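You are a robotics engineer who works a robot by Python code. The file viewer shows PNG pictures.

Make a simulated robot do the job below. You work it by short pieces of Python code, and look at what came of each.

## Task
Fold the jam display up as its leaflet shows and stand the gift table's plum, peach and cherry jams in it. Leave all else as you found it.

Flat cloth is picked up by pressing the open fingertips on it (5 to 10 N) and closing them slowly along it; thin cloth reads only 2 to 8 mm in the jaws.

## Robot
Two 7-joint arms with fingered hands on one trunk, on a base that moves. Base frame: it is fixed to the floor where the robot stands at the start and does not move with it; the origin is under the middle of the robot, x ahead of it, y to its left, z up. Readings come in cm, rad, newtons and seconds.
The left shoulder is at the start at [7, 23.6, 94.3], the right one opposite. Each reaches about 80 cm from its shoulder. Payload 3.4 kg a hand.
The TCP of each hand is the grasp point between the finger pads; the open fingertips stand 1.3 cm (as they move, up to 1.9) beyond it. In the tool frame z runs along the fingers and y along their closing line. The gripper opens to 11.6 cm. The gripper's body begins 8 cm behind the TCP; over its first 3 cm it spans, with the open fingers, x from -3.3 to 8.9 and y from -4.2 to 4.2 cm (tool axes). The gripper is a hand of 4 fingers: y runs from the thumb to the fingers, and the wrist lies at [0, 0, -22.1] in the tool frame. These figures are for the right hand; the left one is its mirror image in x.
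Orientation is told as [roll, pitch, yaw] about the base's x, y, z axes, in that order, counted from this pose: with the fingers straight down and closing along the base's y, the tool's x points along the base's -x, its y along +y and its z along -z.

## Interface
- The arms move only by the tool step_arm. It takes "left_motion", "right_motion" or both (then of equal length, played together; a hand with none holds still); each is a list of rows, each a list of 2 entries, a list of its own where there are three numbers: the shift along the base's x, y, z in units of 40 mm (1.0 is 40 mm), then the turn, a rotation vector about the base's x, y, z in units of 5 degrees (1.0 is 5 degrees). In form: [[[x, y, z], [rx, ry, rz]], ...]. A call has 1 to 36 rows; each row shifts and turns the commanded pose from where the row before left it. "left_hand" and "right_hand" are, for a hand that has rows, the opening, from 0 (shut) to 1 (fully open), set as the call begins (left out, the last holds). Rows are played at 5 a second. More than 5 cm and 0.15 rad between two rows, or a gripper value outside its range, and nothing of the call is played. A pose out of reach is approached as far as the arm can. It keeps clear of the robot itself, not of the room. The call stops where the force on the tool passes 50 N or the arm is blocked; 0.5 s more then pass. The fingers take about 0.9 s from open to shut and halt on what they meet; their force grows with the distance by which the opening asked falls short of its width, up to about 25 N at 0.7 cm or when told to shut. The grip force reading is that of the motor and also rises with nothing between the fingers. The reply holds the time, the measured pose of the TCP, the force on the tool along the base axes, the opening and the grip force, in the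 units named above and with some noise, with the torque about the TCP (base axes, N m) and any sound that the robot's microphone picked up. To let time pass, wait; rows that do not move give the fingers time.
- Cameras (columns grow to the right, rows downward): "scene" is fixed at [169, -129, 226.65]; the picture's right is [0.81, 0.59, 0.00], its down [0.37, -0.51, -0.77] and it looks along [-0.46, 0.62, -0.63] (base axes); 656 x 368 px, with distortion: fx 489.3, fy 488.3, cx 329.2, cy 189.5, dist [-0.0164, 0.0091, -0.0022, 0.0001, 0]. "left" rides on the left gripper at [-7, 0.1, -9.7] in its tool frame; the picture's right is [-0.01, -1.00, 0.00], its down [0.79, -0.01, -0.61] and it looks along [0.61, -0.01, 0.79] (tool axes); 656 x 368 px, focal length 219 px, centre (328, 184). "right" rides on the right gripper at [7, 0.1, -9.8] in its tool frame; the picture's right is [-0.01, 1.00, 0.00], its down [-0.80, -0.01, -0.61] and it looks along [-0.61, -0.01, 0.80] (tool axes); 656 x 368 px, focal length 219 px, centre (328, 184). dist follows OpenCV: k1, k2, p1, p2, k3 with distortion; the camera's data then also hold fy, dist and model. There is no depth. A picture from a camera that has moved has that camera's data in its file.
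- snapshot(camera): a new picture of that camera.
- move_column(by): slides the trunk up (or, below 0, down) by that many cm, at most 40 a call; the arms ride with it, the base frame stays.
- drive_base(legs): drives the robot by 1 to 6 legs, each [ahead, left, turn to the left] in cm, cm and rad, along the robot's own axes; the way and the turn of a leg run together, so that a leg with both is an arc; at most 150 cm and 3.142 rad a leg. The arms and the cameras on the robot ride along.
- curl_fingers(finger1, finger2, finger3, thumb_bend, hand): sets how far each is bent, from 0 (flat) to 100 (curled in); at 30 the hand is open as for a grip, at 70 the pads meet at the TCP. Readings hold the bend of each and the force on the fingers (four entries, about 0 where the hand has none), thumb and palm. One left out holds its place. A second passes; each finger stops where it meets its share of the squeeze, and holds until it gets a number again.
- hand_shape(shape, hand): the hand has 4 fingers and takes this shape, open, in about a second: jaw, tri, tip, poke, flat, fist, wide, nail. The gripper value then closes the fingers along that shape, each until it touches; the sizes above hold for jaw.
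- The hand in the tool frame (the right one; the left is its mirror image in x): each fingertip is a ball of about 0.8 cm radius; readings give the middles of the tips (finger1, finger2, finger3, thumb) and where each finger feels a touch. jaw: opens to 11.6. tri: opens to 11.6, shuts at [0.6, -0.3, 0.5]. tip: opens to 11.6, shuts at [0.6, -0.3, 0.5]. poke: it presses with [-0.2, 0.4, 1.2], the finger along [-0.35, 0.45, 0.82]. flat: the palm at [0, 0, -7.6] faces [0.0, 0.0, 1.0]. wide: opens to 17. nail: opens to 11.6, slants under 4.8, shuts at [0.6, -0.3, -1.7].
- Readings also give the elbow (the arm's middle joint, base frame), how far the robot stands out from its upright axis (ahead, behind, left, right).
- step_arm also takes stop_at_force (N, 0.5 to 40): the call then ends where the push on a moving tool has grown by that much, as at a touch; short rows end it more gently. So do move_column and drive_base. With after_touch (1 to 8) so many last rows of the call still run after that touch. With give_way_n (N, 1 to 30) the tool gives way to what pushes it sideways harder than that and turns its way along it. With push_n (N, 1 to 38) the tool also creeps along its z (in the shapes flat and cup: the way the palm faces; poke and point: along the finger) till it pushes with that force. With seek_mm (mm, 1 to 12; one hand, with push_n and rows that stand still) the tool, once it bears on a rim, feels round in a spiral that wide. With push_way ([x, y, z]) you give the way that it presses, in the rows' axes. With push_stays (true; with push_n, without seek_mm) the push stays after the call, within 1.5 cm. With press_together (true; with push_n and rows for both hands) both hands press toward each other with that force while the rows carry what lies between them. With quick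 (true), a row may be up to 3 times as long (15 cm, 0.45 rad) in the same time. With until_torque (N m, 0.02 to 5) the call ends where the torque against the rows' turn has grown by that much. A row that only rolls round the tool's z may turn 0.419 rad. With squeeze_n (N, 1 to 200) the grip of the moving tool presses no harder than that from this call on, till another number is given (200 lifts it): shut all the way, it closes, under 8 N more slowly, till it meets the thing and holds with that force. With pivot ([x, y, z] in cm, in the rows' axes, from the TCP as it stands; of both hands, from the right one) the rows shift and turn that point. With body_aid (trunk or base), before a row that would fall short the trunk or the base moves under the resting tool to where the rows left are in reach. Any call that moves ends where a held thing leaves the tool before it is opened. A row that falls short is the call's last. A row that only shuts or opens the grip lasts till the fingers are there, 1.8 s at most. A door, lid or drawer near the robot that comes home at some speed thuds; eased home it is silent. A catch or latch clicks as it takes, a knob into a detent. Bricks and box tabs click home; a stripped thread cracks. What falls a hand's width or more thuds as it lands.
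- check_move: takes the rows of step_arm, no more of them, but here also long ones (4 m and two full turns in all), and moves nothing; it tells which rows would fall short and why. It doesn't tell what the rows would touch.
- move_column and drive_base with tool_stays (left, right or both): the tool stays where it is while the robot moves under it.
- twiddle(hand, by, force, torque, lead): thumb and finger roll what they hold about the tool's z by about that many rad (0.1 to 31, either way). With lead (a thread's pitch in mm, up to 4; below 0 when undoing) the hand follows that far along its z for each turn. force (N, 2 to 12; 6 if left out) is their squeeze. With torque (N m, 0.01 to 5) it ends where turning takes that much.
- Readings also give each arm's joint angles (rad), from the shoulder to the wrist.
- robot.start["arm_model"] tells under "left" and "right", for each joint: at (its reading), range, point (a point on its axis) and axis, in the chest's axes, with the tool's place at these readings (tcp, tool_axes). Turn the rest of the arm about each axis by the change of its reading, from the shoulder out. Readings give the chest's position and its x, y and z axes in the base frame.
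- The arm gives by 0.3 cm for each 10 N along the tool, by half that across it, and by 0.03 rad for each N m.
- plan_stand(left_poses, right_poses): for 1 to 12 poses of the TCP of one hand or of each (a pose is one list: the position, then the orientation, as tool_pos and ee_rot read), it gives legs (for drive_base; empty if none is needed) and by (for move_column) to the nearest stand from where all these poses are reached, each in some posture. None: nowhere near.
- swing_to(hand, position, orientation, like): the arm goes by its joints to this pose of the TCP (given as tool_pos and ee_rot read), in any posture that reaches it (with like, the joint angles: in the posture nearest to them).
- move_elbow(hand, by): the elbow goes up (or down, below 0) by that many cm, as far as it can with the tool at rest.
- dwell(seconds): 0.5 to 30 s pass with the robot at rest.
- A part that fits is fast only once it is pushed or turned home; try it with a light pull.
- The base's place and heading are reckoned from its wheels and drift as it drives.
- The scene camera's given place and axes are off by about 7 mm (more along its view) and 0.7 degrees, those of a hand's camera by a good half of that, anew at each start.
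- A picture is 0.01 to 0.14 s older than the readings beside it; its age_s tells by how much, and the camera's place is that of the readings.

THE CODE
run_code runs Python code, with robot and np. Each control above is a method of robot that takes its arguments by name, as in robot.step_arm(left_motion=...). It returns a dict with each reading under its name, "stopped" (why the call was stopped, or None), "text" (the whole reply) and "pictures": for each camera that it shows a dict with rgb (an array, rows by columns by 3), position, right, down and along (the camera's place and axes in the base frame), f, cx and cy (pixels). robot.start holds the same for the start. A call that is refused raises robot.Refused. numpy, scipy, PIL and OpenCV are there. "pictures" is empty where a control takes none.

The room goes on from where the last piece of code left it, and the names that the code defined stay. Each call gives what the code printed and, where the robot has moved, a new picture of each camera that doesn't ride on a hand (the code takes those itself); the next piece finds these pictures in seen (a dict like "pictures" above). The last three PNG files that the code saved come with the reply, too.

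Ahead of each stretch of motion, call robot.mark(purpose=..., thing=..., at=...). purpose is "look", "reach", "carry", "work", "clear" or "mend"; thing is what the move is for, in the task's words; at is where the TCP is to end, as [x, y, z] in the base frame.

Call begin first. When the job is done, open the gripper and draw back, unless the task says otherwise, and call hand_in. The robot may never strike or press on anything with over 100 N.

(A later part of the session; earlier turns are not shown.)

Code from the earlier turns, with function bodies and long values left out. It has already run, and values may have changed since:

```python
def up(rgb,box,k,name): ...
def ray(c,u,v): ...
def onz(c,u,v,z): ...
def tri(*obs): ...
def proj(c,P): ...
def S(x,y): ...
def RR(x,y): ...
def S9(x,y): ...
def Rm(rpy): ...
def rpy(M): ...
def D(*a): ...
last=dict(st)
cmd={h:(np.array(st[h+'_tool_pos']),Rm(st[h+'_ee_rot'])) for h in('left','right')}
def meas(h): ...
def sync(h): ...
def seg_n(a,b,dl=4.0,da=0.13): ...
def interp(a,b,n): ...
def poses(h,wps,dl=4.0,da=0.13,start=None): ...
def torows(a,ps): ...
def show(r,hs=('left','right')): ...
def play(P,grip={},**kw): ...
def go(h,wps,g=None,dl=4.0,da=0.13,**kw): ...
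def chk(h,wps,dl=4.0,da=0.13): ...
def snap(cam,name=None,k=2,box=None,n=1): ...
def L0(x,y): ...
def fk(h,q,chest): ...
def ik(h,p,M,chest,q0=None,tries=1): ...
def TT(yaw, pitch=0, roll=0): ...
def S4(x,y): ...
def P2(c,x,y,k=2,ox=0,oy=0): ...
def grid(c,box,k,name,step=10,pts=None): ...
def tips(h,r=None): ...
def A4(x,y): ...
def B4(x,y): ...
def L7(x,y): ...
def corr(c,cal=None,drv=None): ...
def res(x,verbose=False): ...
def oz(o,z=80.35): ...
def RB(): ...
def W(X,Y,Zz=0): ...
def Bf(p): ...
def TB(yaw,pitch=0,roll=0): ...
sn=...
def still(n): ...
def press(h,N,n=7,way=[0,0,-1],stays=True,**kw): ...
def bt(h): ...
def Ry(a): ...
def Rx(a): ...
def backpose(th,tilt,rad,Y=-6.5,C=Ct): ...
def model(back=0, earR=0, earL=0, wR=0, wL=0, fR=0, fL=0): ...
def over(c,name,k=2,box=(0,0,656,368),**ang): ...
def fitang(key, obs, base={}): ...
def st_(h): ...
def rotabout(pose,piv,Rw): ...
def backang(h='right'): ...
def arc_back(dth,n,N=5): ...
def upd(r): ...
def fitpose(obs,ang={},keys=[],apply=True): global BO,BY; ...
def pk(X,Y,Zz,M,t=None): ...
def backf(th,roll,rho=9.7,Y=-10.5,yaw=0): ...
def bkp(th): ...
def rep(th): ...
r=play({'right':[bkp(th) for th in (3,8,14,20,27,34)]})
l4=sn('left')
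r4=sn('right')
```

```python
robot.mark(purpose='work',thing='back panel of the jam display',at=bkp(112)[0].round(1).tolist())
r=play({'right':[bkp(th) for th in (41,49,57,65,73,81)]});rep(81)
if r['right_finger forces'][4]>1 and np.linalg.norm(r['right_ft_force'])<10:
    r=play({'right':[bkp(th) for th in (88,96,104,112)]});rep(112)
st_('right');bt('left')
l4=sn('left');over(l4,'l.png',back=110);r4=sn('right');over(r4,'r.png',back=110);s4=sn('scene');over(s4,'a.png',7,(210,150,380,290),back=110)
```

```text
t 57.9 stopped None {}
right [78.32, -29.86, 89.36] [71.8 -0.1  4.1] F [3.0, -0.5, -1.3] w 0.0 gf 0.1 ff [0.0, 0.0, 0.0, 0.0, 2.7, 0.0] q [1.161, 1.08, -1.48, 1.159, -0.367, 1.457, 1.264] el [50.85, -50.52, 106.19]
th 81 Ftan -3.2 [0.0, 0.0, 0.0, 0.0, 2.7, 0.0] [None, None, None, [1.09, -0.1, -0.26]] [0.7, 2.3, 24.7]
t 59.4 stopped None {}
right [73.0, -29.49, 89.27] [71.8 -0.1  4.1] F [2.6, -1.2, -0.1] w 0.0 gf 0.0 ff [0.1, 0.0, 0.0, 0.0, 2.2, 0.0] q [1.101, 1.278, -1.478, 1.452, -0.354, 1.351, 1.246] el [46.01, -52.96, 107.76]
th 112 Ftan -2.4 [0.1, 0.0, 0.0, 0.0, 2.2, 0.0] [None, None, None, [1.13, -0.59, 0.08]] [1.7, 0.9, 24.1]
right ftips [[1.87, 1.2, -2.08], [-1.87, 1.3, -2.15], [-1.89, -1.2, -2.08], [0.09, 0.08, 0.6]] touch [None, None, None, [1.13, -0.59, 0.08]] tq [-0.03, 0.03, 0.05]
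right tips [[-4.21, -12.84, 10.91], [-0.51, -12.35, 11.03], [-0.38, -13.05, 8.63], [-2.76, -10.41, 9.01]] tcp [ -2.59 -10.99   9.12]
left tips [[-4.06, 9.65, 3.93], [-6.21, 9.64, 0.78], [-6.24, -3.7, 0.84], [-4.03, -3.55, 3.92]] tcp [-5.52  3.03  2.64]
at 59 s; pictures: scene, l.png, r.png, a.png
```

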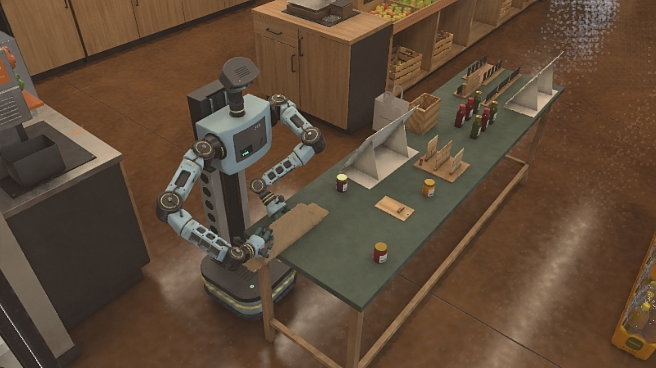

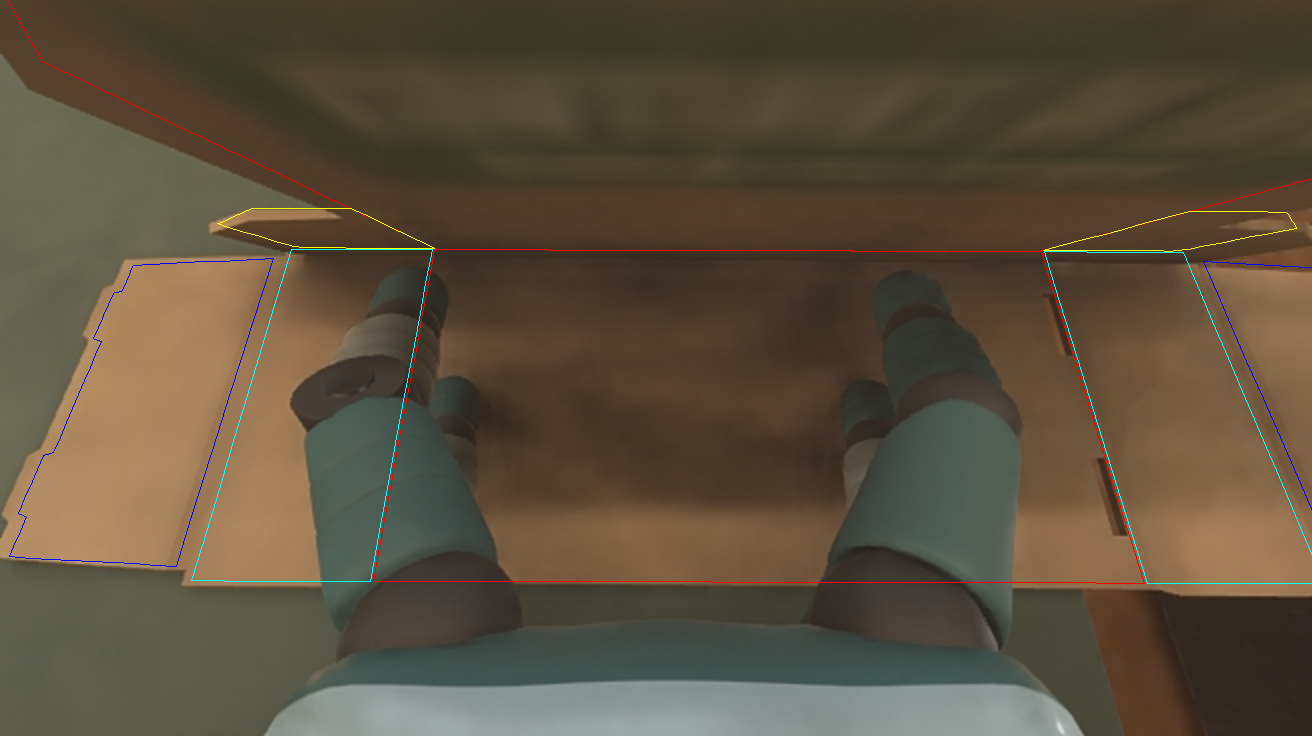

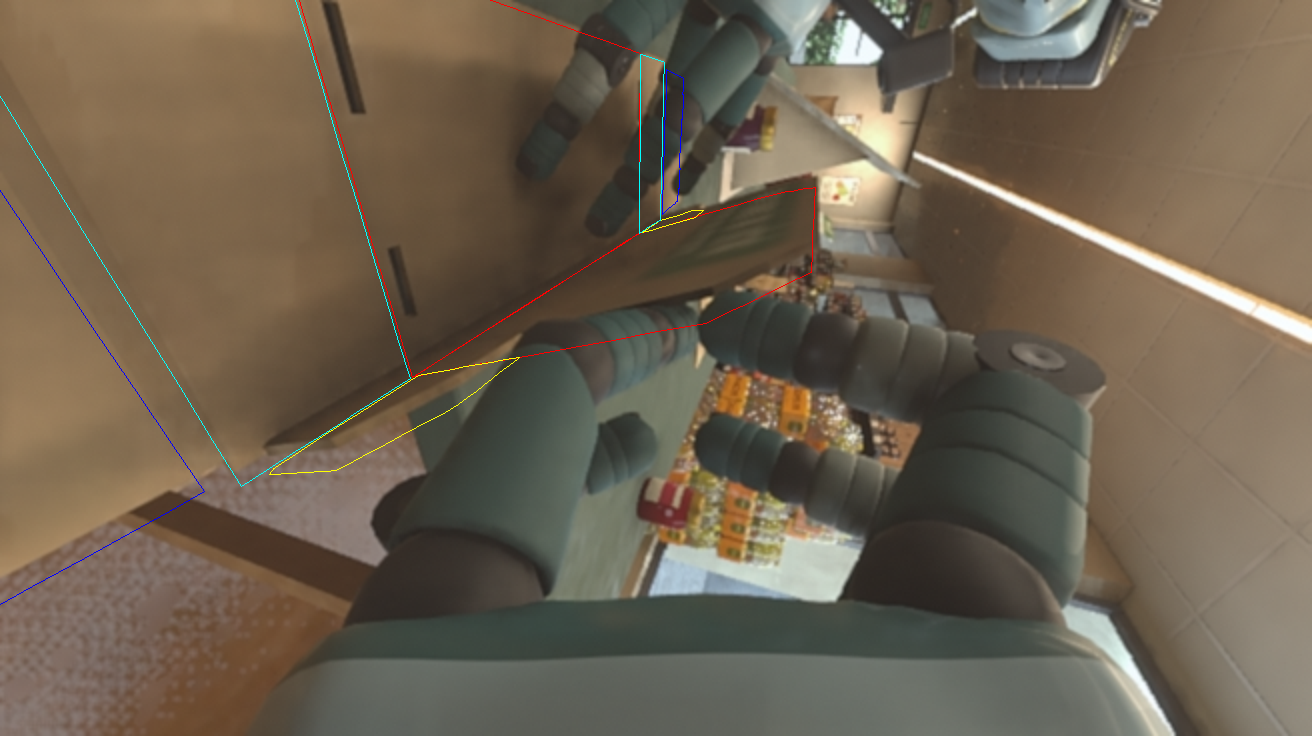

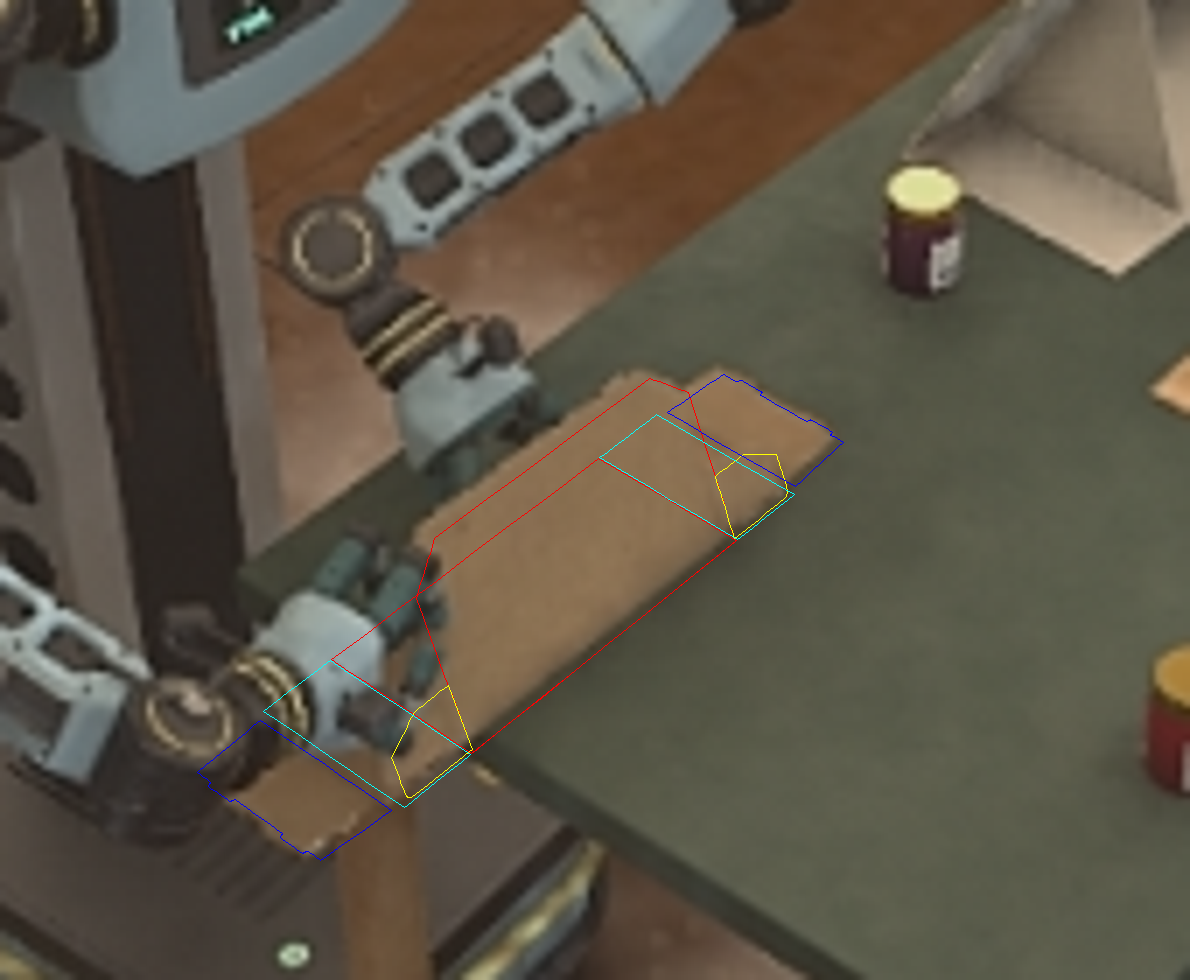

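```python
robot.mark(purpose='work',thing='back panel of the jam display (let spring back)',at=bkp(80)[0].round(1).tolist())
r=play({'right':[bkp(th) for th in (104,96,88,80)]});rep(80)
st_('right');bt('left')
l4=sn('left');over(l4,'l.png',back=90);r4=sn('right');over(r4,'r.png',back=90);s4=sn('scene');over(s4,'a.png',7,(210,150,380,290),back=90)
```

```text
t 60.8 stopped None {}
right [78.42, -29.87, 89.5] [72.   0.1  4.2] F [1.2, -0.5, 0.3] w 0.0 gf 0.0 ff [0.0, 0.0, 0.0, 0.0, 0.7, 0.0] q [1.147, 1.077, -1.456, 1.157, -0.379, 1.464, 1.272] el [50.89, -49.84, 106.19]
th 80 Ftan -1.2 [0.0, 0.0, 0.0, 0.0, 0.7, 0.0] [None, None, None, [1.22, -0.37, -0.21]] [2.2, -0.4, 22.8]
right ftips [[1.87, 1.2, -2.08], [-1.87, 1.3, -2.15], [-1.89, -1.2, -2.08], [0.16, -0.07, 0.59]] touch [None, None, None, [1.22, -0.37, -0.21]] tq [0.01, -0.03, 0.01]
right tips [[1.23, -12.85, 11.14], [4.94, -12.35, 11.25], [5.05, -13.05, 8.85], [2.61, -10.48, 9.1]] tcp [  2.85 -10.99   9.35]
left tips [[-4.05, 9.62, 3.93], [-6.27, 9.75, 0.9], [-6.25, -3.72, 0.85], [-4.04, -3.58, 3.93]] tcp [-5.52  3.01  2.64]
at 61 s; pictures: scene, l.png, r.png, a.png
```

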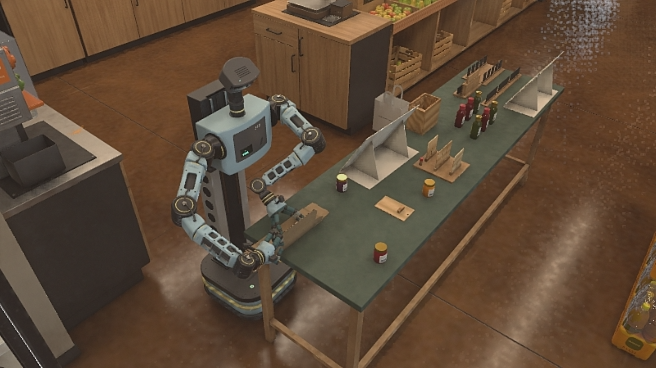

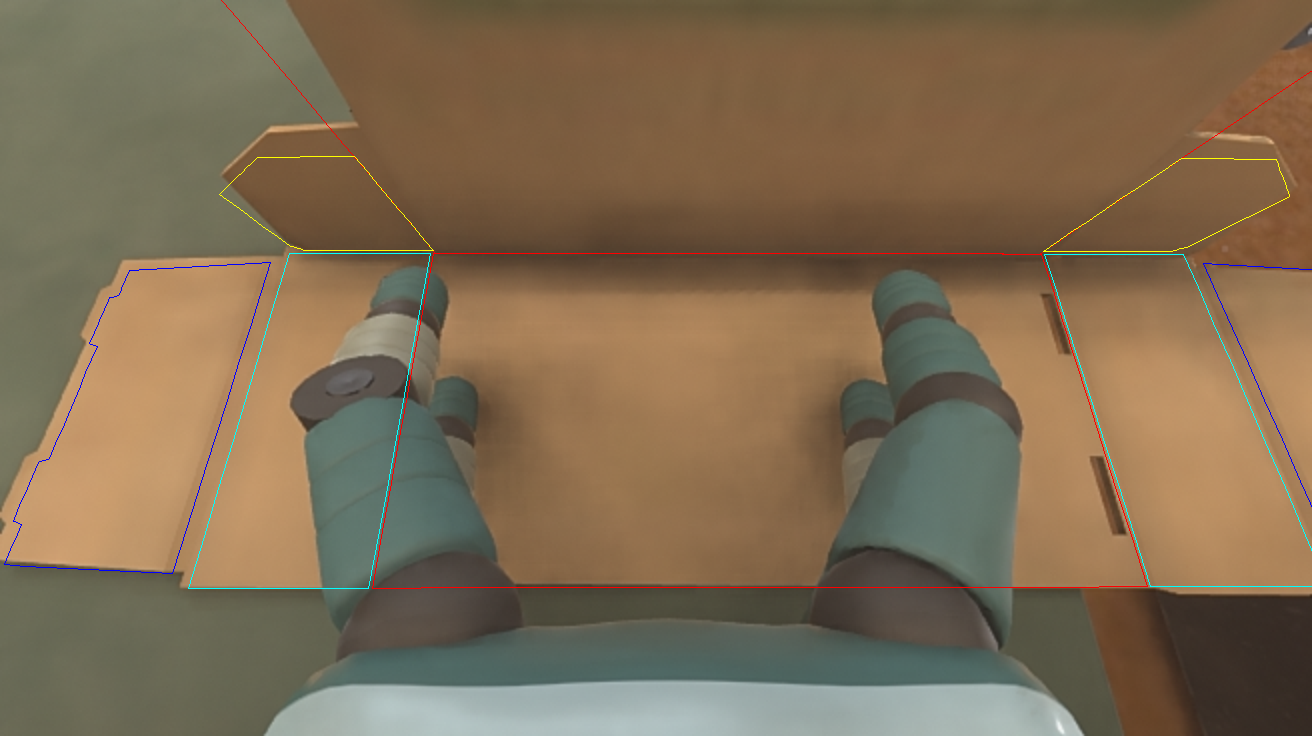

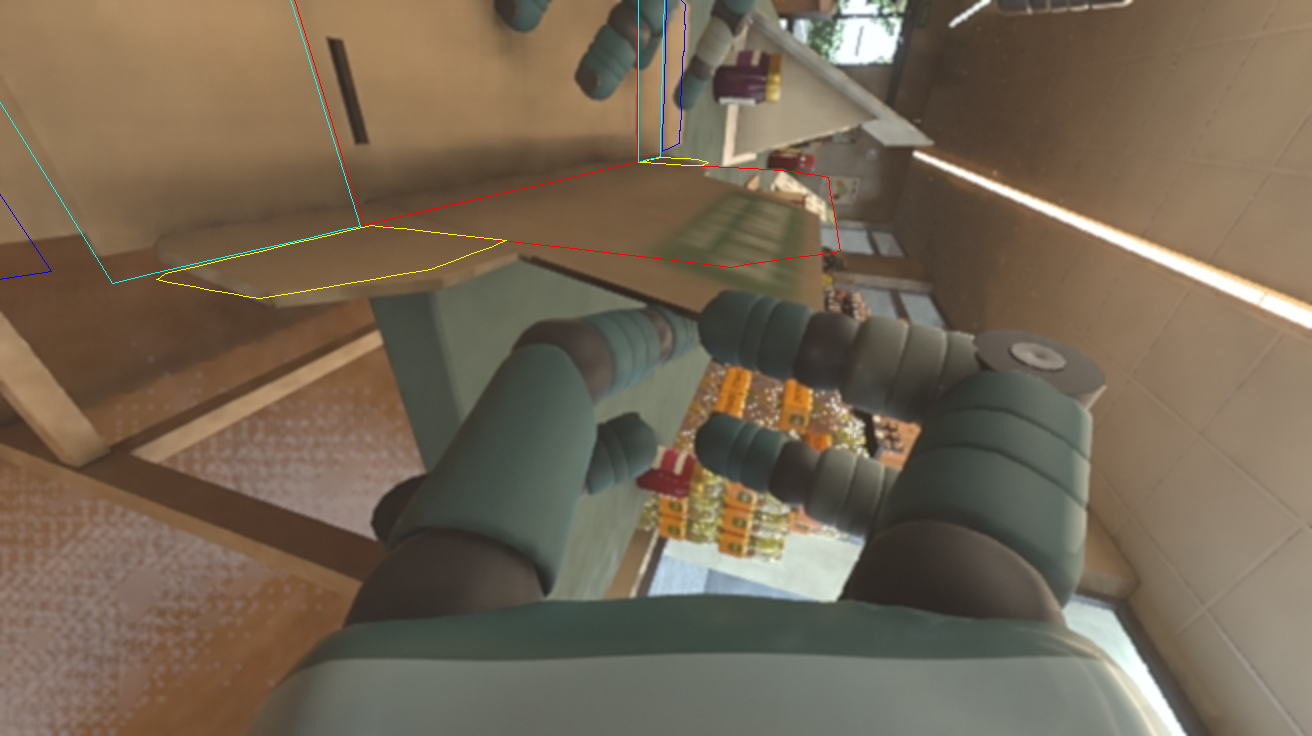

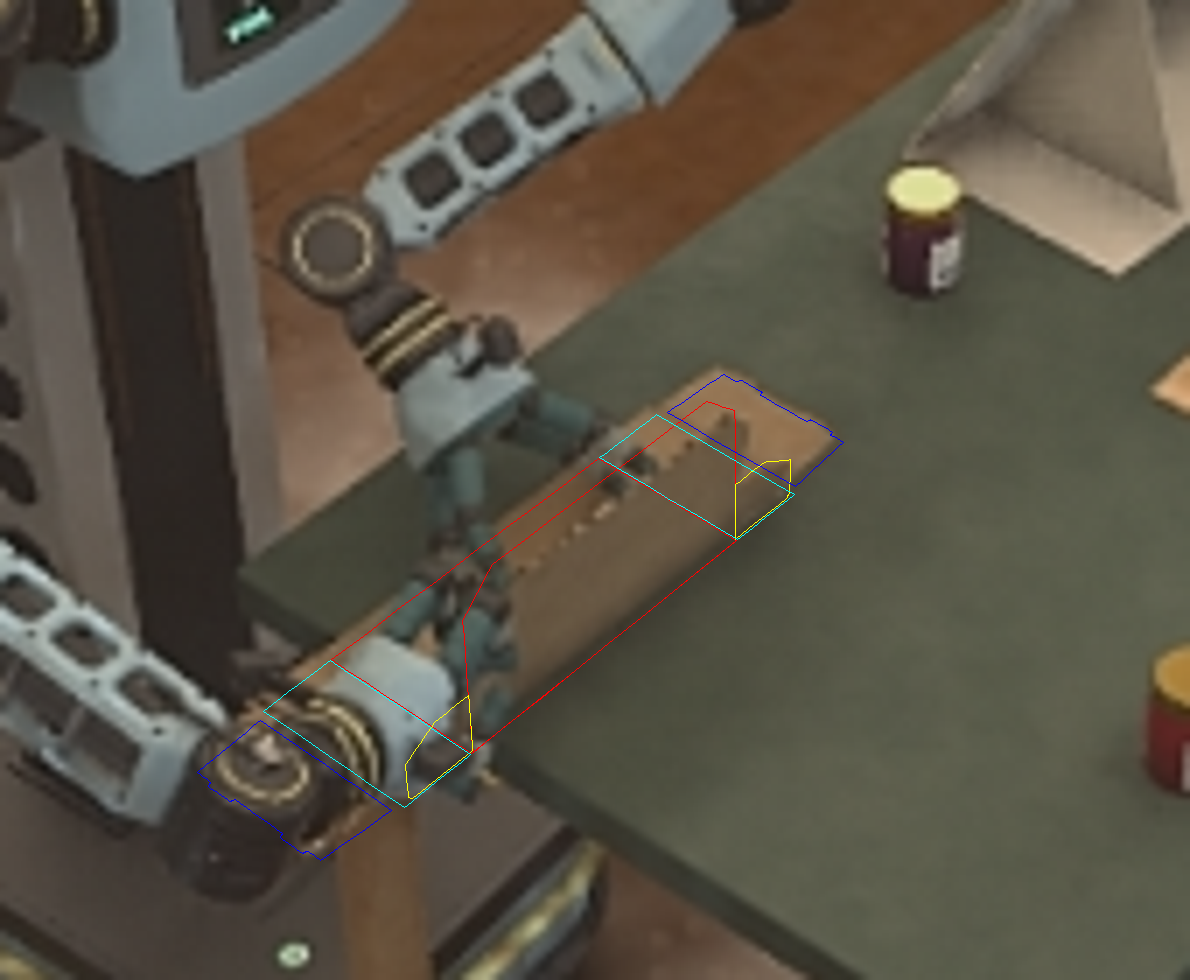

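```python
robot.mark(purpose='work',thing='back panel of the jam display (let spring back)',at=bkp(58)[0].round(1).tolist())
r=play({'right':[bkp(th) for th in (72,65,58)]});rep(58)
l4=sn('left');over(l4,'l.png',back=70);r4=sn('right');over(r4,'r.png',back=70)
sync('left')
wl=[(W(-6.0,3.0,4.3),TB(0,-56),1),(W(-9.6,3.0,4.3),TB(0,-62),2),(W(-9.6,3.0,3.4),None,1)]
chk('left',wl)
```

```text
t 62.3 stopped None {}
right [81.53, -30.06, 87.75] [71.6 -0.1  1.8] F [-0.6, 0.3, 0.0] w 0.0 gf 0.1 ff [0.1, 0.1, 0.0, 0.0, 0.0, 0.0] q [1.143, 0.937, -1.449, 0.929, -0.386, 1.504, 1.241] el [53.7, -47.85, 104.98]
th 58 Ftan 0.5 [0.1, 0.1, 0.0, 0.0, 0.0, 0.0] None [1.5, 0.1, 23.1]
every row is in reach
left fingertips at the last pose, as now bent (base frame): [[68.8, -8.3, 84.2], [66.9, -8.0, 80.9], [66.0, -21.4, 80.9], [67.9, -21.4, 84.2]]
at 62 s; pictures: scene, l.png, r.png
```

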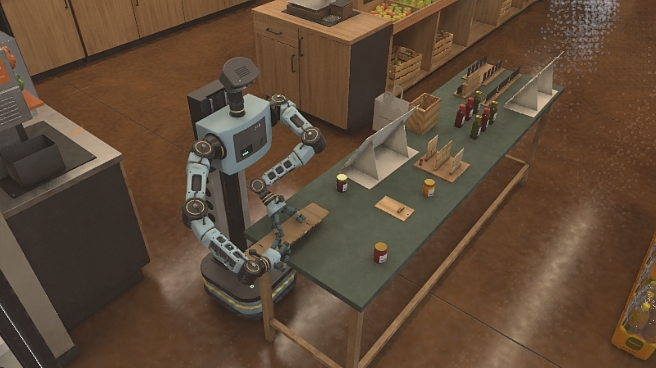

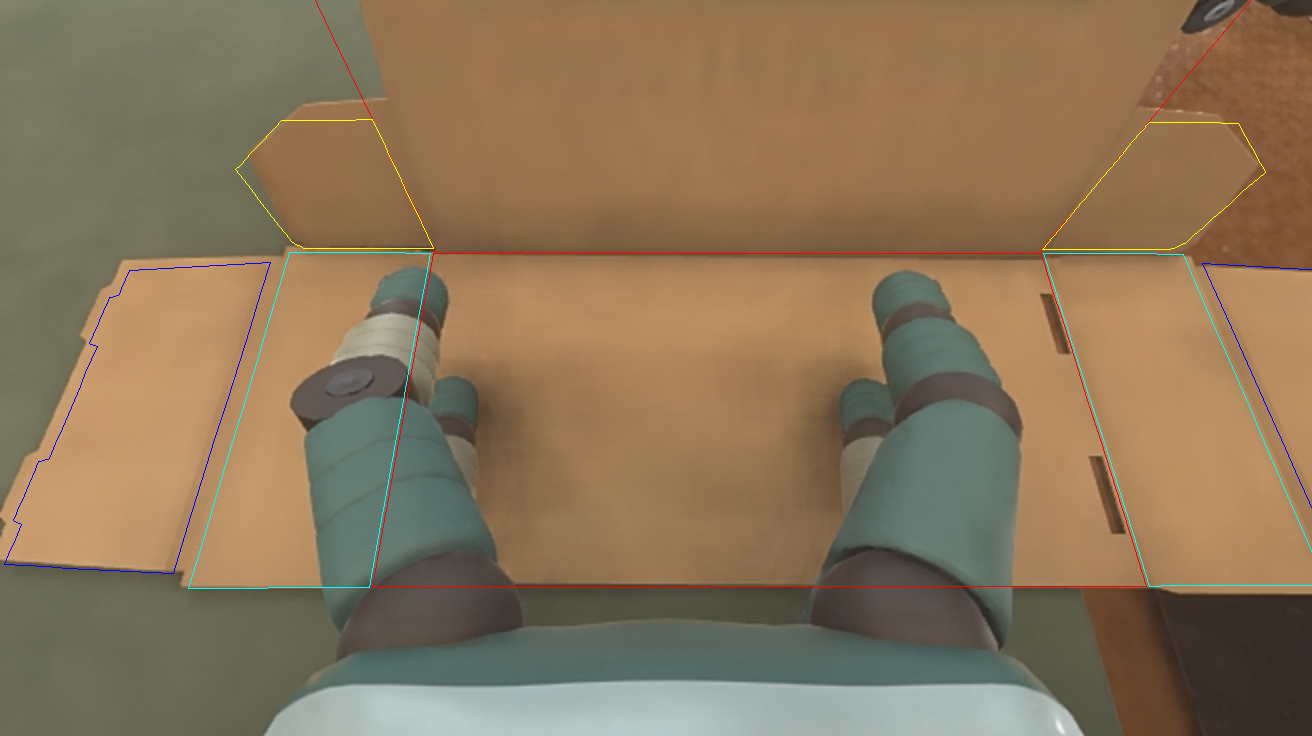

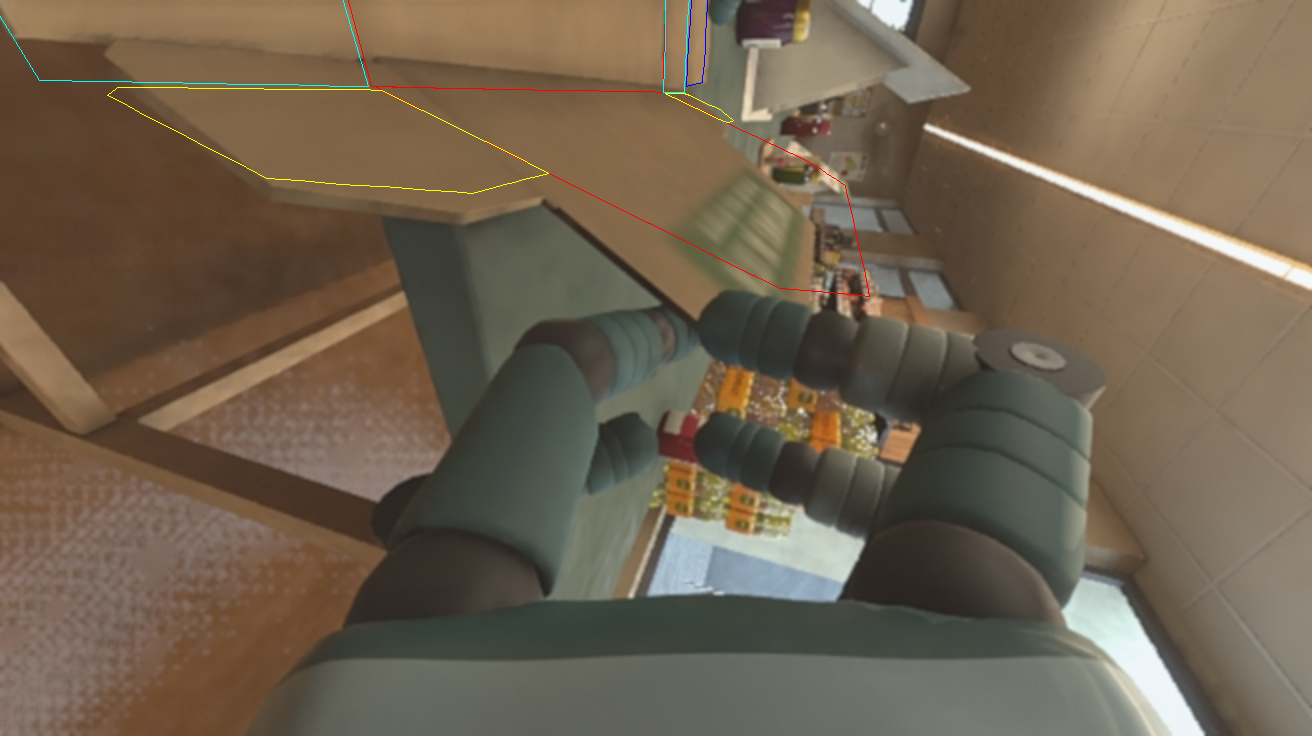

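```python
fitang('back',[(P2(l4,303,104),'earL',2),(P2(l4,386,98),'earL',1),(P2(l4,1141,107),'earR',1),(P2(l4,1219,115),'earR',2)],{'back':60})
robot.mark(purpose='work',thing='jam display floor panel (hold down)',at=W(-9.6,3.0,2.7).round(1).tolist())
r=go('left',wl);sync('left');bt('left')
r=press('left',20,n=5);bt('left')
l4=sn('left');over(l4,'l.png',back=60)
robot.mark(purpose='work',thing='back panel of the jam display',at=bkp(143)[0].round(1).tolist())
r=play({'right':[bkp(th) for th in (66,75,85,95,105,114)]});rep(114);bt('left')
if r['right_finger forces'][4]>1 and np.linalg.norm(r['right_ft_force'])<8:
    r=play({'right':[bkp(th) for th in (122,130,136,141)]});rep(141)
st_('right');st_('left');print(last['left_finger forces'])
r4=sn('right');over(r4,'r.png',back=143);s4=sn('scene');over(s4,'a.png',7,(210,150,380,290),back=143)
```

```text
{'back': np.float64(60.8)} [-4.   3.8 -1.5  6.4 -5.7  2.9 -1.7 -0.4]
t 63.6 stopped None {}
left [66.99, -14.92, 82.87] [ -0.3 -61.6  -3.9] F [0.2, 0.3, 2.5] w 11.52 gf 0.1 ff [0.0, 1.1, 0.7, 0.1, 0.0, 0.0] q [1.457, -0.29, -2.129, 1.85, -2.697, 1.796, 0.707] el [61.61, 9.47, 107.8]
left tips [[-8.27, 9.74, 4.14], [-10.17, 9.76, 0.89], [-10.11, -3.37, 0.82], [-8.28, -3.46, 4.19]] tcp [-9.59  3.13  2.72]
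t 65.2 stopped None {}
left [66.96, -14.95, 82.83] [ -0.2 -61.8  -4.1] F [1.8, 0.7, 20.2] w 11.58 gf 0.1 ff [0.1, 10.7, 9.2, 0.0, 0.1, 0.0] q [1.454, -0.293, -2.133, 1.841, -2.7, 1.796, 0.707] el [61.63, 9.8, 107.65]
left tips [[-8.3, 9.71, 4.11], [-10.03, 9.69, 0.74], [-10.09, -3.48, 0.78], [-8.31, -3.49, 4.14]] tcp [-9.62  3.09  2.68]
t 67.0 stopped None {}
right [72.65, -29.48, 89.3] [71.7  0.1  4. ] F [2.2, 0.5, 0.0] w 0.0 gf 0.0 ff [0.0, 0.0, 0.0, 0.0, 2.3, 0.1] q [1.066, 1.292, -1.442, 1.477, -0.367, 1.34, 1.253] el [45.79, -53.15, 107.54]
th 114 Ftan -2.0 [0.0, 0.0, 0.0, 0.0, 2.3, 0.1] [None, None, None, [1.05, -0.6, -0.08]] [-0.1, 0.4, 19.6]
left tips [[-8.33, 9.71, 4.12], [-10.05, 9.7, 0.74], [-10.23, -3.54, 0.73], [-8.34, -3.49, 4.12]] tcp [-9.64  3.09  2.67]
t 68.5 stopped None {}
right [69.11, -29.34, 87.19] [70.9 -0.3  3.8] F [6.9, -3.4, 13.0] w 0.0 gf 0.1 ff [0.0, 0.0, 7.8, 0.0, 9.0, 0.1] q [0.991, 1.388, -1.463, 1.606, -0.36, 1.267, 1.171] el [43.47, -54.06, 108.32]
th 141 Ftan -14.6 [0.0, 0.0, 7.8, 0.0, 9.0, 0.1] [None, None, [-2.38, -5.98, -3.93], [0.9, -0.48, 0.04]] [0.0, 1.3, 20.0]
right ftips [[1.87, 1.2, -2.08], [-1.87, 1.3, -2.15], [-1.8, -1.11, -2.2], [0.13, 0.2, 0.36]] touch [None, None, [-2.38, -5.98, -3.93], [0.9, -0.48, 0.04]] tq [-0.52, -0.16, -0.14]
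right tips [[-8.13, -12.93, 8.84], [-4.42, -12.45, 8.98], [-4.36, -13.29, 6.72], [-6.66, -10.73, 7.11]] tcp [ -6.48 -11.11   7.04]
left ftips [[-1.88, 6.62, 0.46], [1.91, 6.6, 0.53], [1.95, -6.62, 0.5], [-1.91, -6.58, 0.49]] touch [None, [2.36, 7.21, 0.99], [2.28, -7.23, 1.01], None] tq [0.12, 0.0, -0.06]
left tips [[-8.31, 9.76, 4.04], [-10.04, 9.76, 0.67], [-10.15, -3.46, 0.64], [-8.34, -3.44, 4.05]] tcp [-9.64  3.15  2.6 ]
[0.1, 11.2, 8.8, 0.1, 0.0, 0.1]
at 68 s; pictures: scene, l.png, r.png, a.png
```

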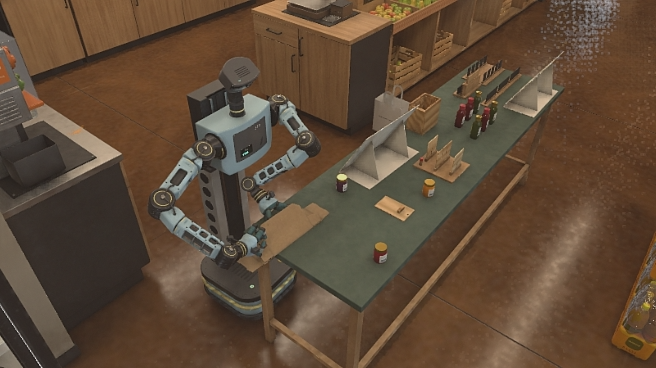

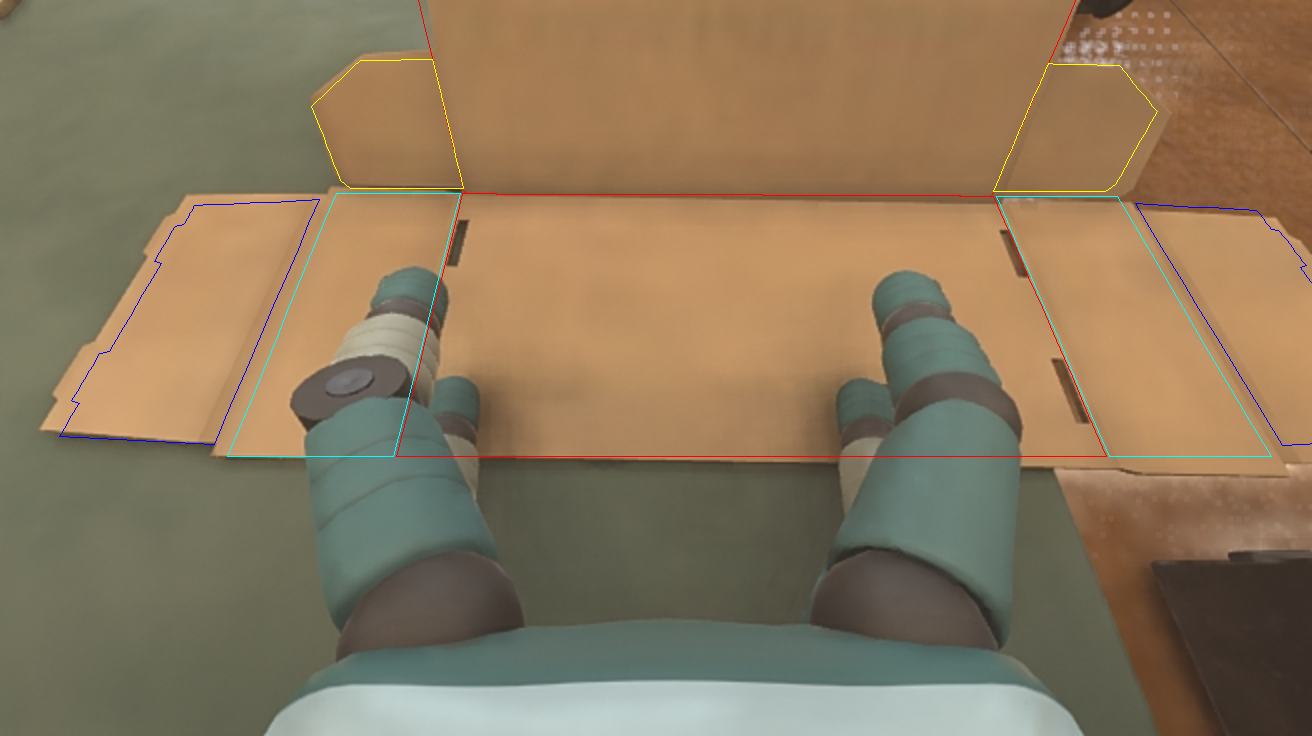

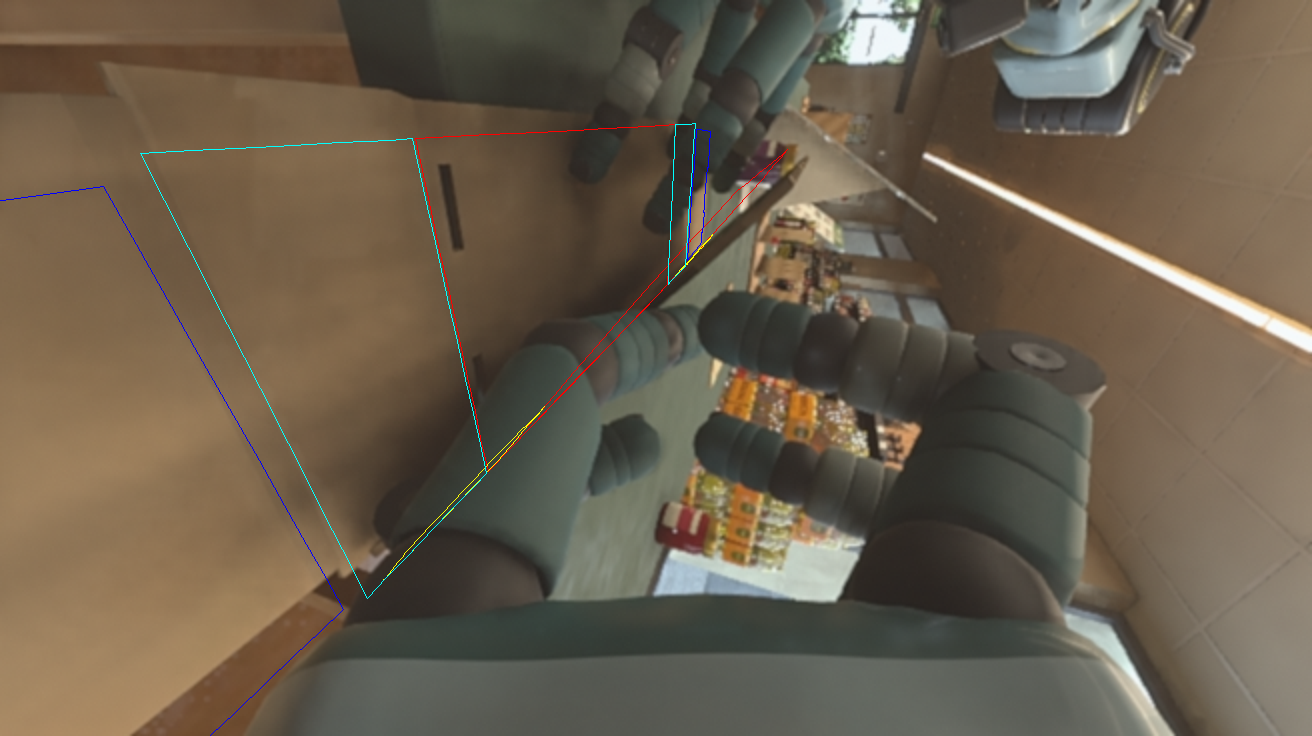

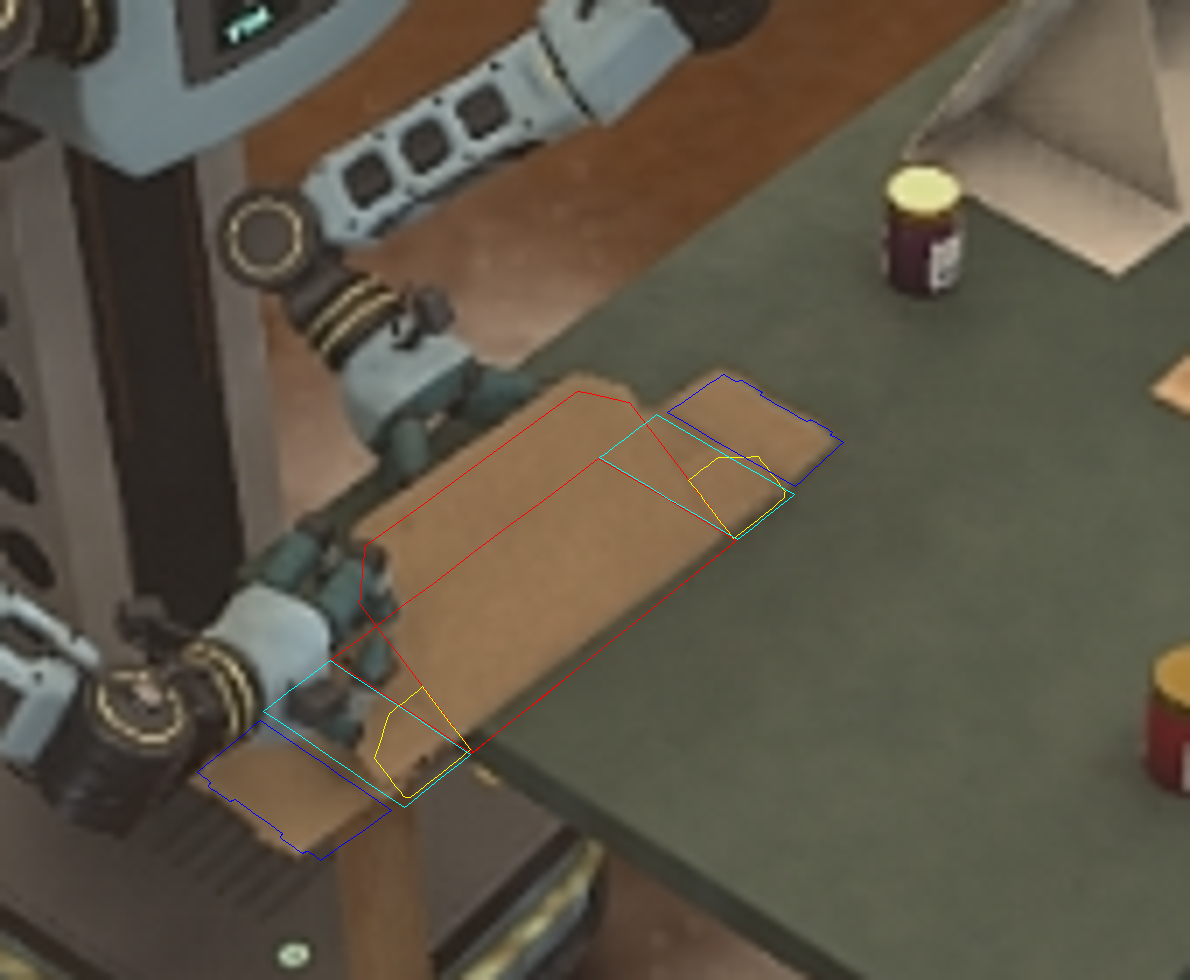

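```python
robot.mark(purpose='work',thing='back panel of the jam display (let spring back)',at=bkp(62)[0].round(1).tolist())
r=play({'right':[bkp(th) for th in (132,120,108,96,85,74,63)]});rep(63)
l4=sn('left');over(l4,'l.png',back=75);r4=sn('right');over(r4,'r.png',back=75);s4=sn('scene');over(s4,'a.png',7,(210,150,380,290),back=75)
```

```text
t 70.5 stopped None {}
right [80.8, -30.09, 88.31] [72.   0.2  3.1] F [0.1, -0.5, 0.6] w 0.0 gf 0.0 ff [0.1, 0.0, 0.0, 0.0, 0.0, 0.0] q [1.117, 0.958, -1.395, 0.969, -0.417, 1.518, 1.265] el [53.04, -48.09, 104.43]
th 63 Ftan 0.2 [0.1, 0.0, 0.0, 0.0, 0.0, 0.0] None [0.1, 1.1, 18.9]
at 71 s; pictures: scene, l.png, r.png, a.png
```

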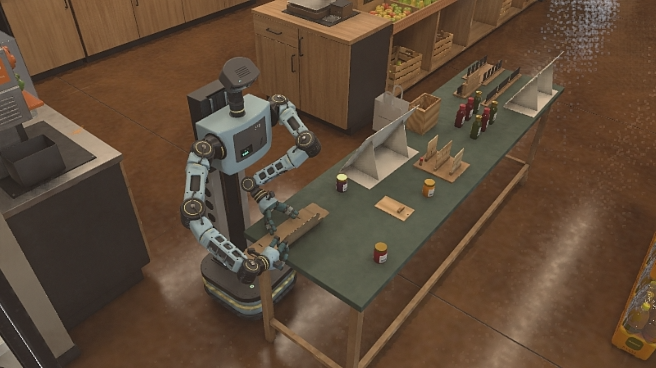

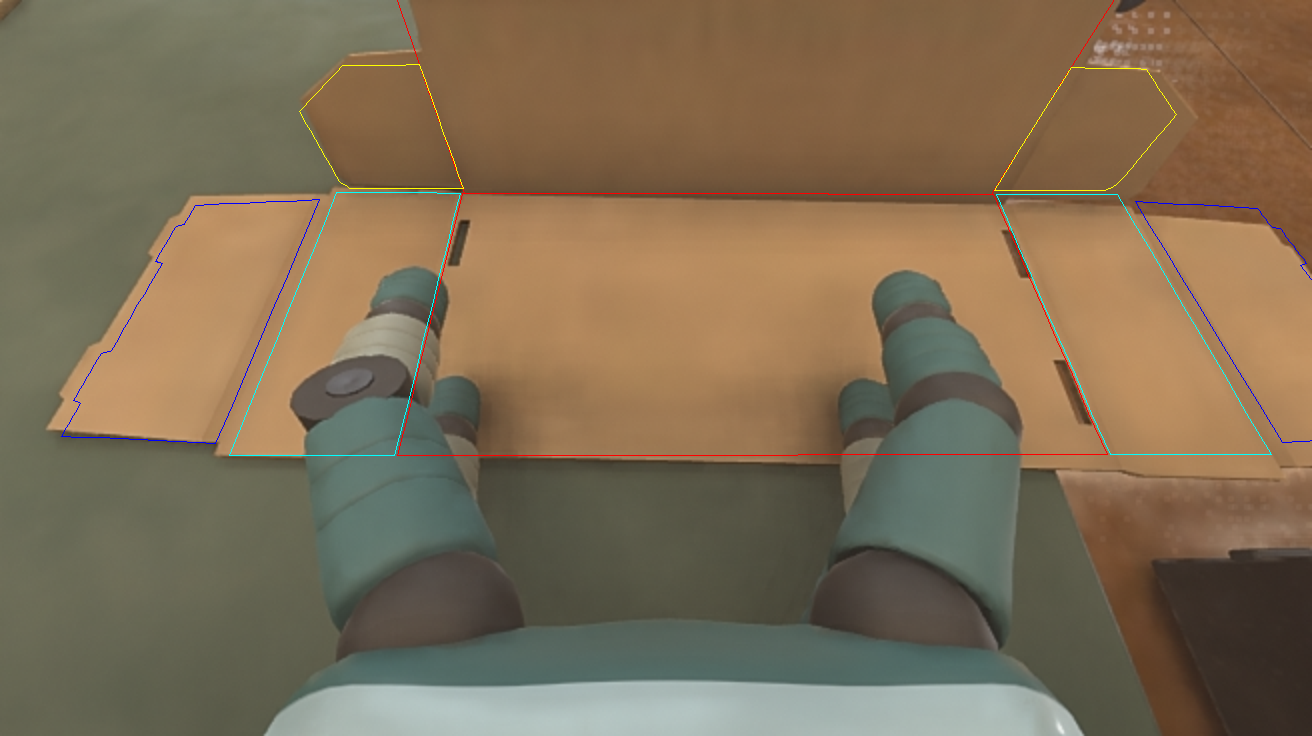

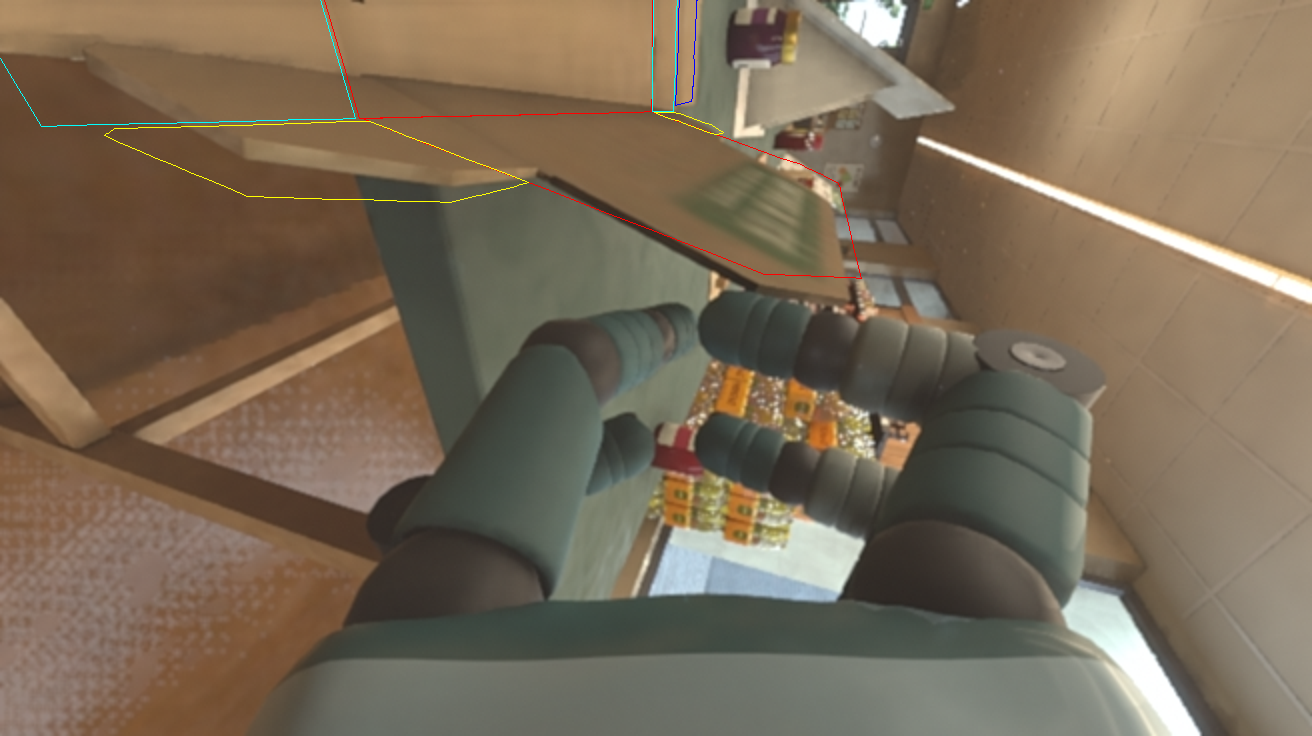

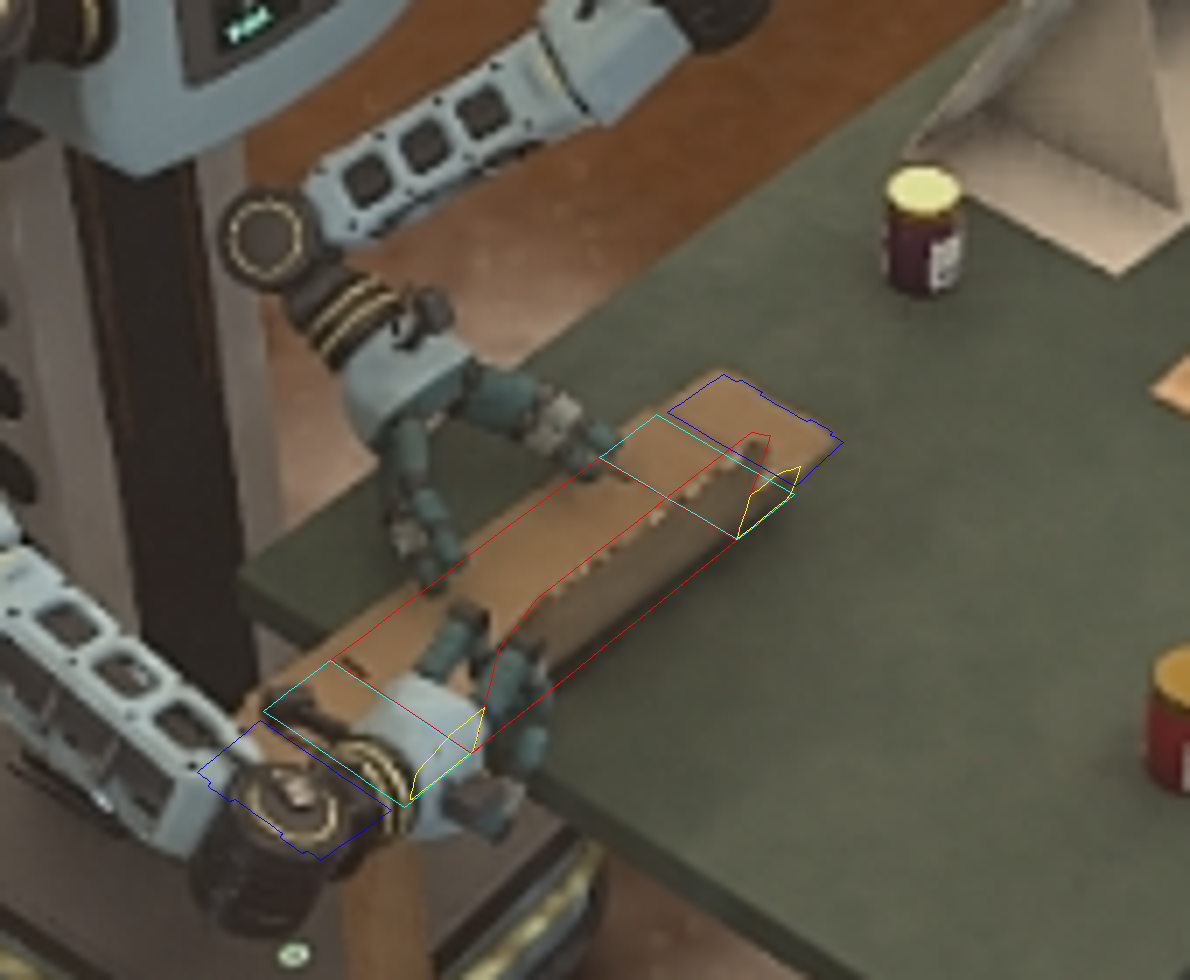

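```python
H0=0.1
x=fitpose([(P2(l4,332,188),'wallL',1),(P2(l4,216,455),'wallL',2),(P2(l4,1279,478),'wallR',2),(P2(l4,349,54),'earL',2),(P2(l4,419,50),'earL',1),(P2(l4,1161,71),'earR',2),(P2(l4,1196,117),'earR',3),(P2(r4,541,172),'earR',1),(P2(r4,451,172),'earR',2),(P2(r4,246,140),'earR',3),(P2(r4,757,285),'back',1),(P2(r4,850,298),'back',2)],{'back':71,'earR':5,'wR':0},['back','earR','wR'])
ANG=dict(back=x[3],earR=x[4],wR=x[5]);over(l4,'l.png',**ANG);over(r4,'r.png',**ANG)
def earpt(e,sg,back,s_=2.5,rad=4.0,off=0.9):
    b=np.radians(back);e=np.radians(e);u=np.array([np.cos(b),0,np.sin(b)]);n=np.array([-np.sin(b),0,np.cos(b)]);o=np.array([0,sg,0.])
    return np.array([0,sg*11.5,H0])+s_*u+rad*(o*np.cos(e)+n*np.sin(e))+off*(o*np.sin(e)-n*np.cos(e))
Me=TB(0,0,42)
app=poses('right',[pk(5.5,-14.5,6.5,TB(0,0,56)),pk(*earpt(-12,-1,72),Me)],dl=3)
sw=[pk(*earpt(e,-1,74),Me) for e in (5,22,40,58,76,94,110,125)]
rr=robot.check_move(right_motion=torows(cmd['right'],app+sw));print(rr['text'])
```

```text
fit [-0.17  0.16 -1.3  71.03  5.28  1.89] {'back': np.float64(71.0), 'earR': np.float64(5.3), 'wR': np.float64(1.9)} res [ 0.7 -0.1  0.8 -3.3 -0.7 -4.1 -2.5  2.2  0.2  4.4 -6.2  2.1 -5.   4.
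 -6.2  2.1 -0.1  2.5 -2.9 -2.2 -0.8 -0.9 -1.1 -2.1] [ 76.18 -18.55  80.15] -5.29
every row is in reach
right fingertips at the last pose, as now bent (base frame): [[70.4, -29.1, 86.2], [74.2, -29.3, 86.3], [74.0, -31.3, 84.6], [72.3, -28.3, 83.4]]
at 71 s; pictures: scene, l.png, r.png
```

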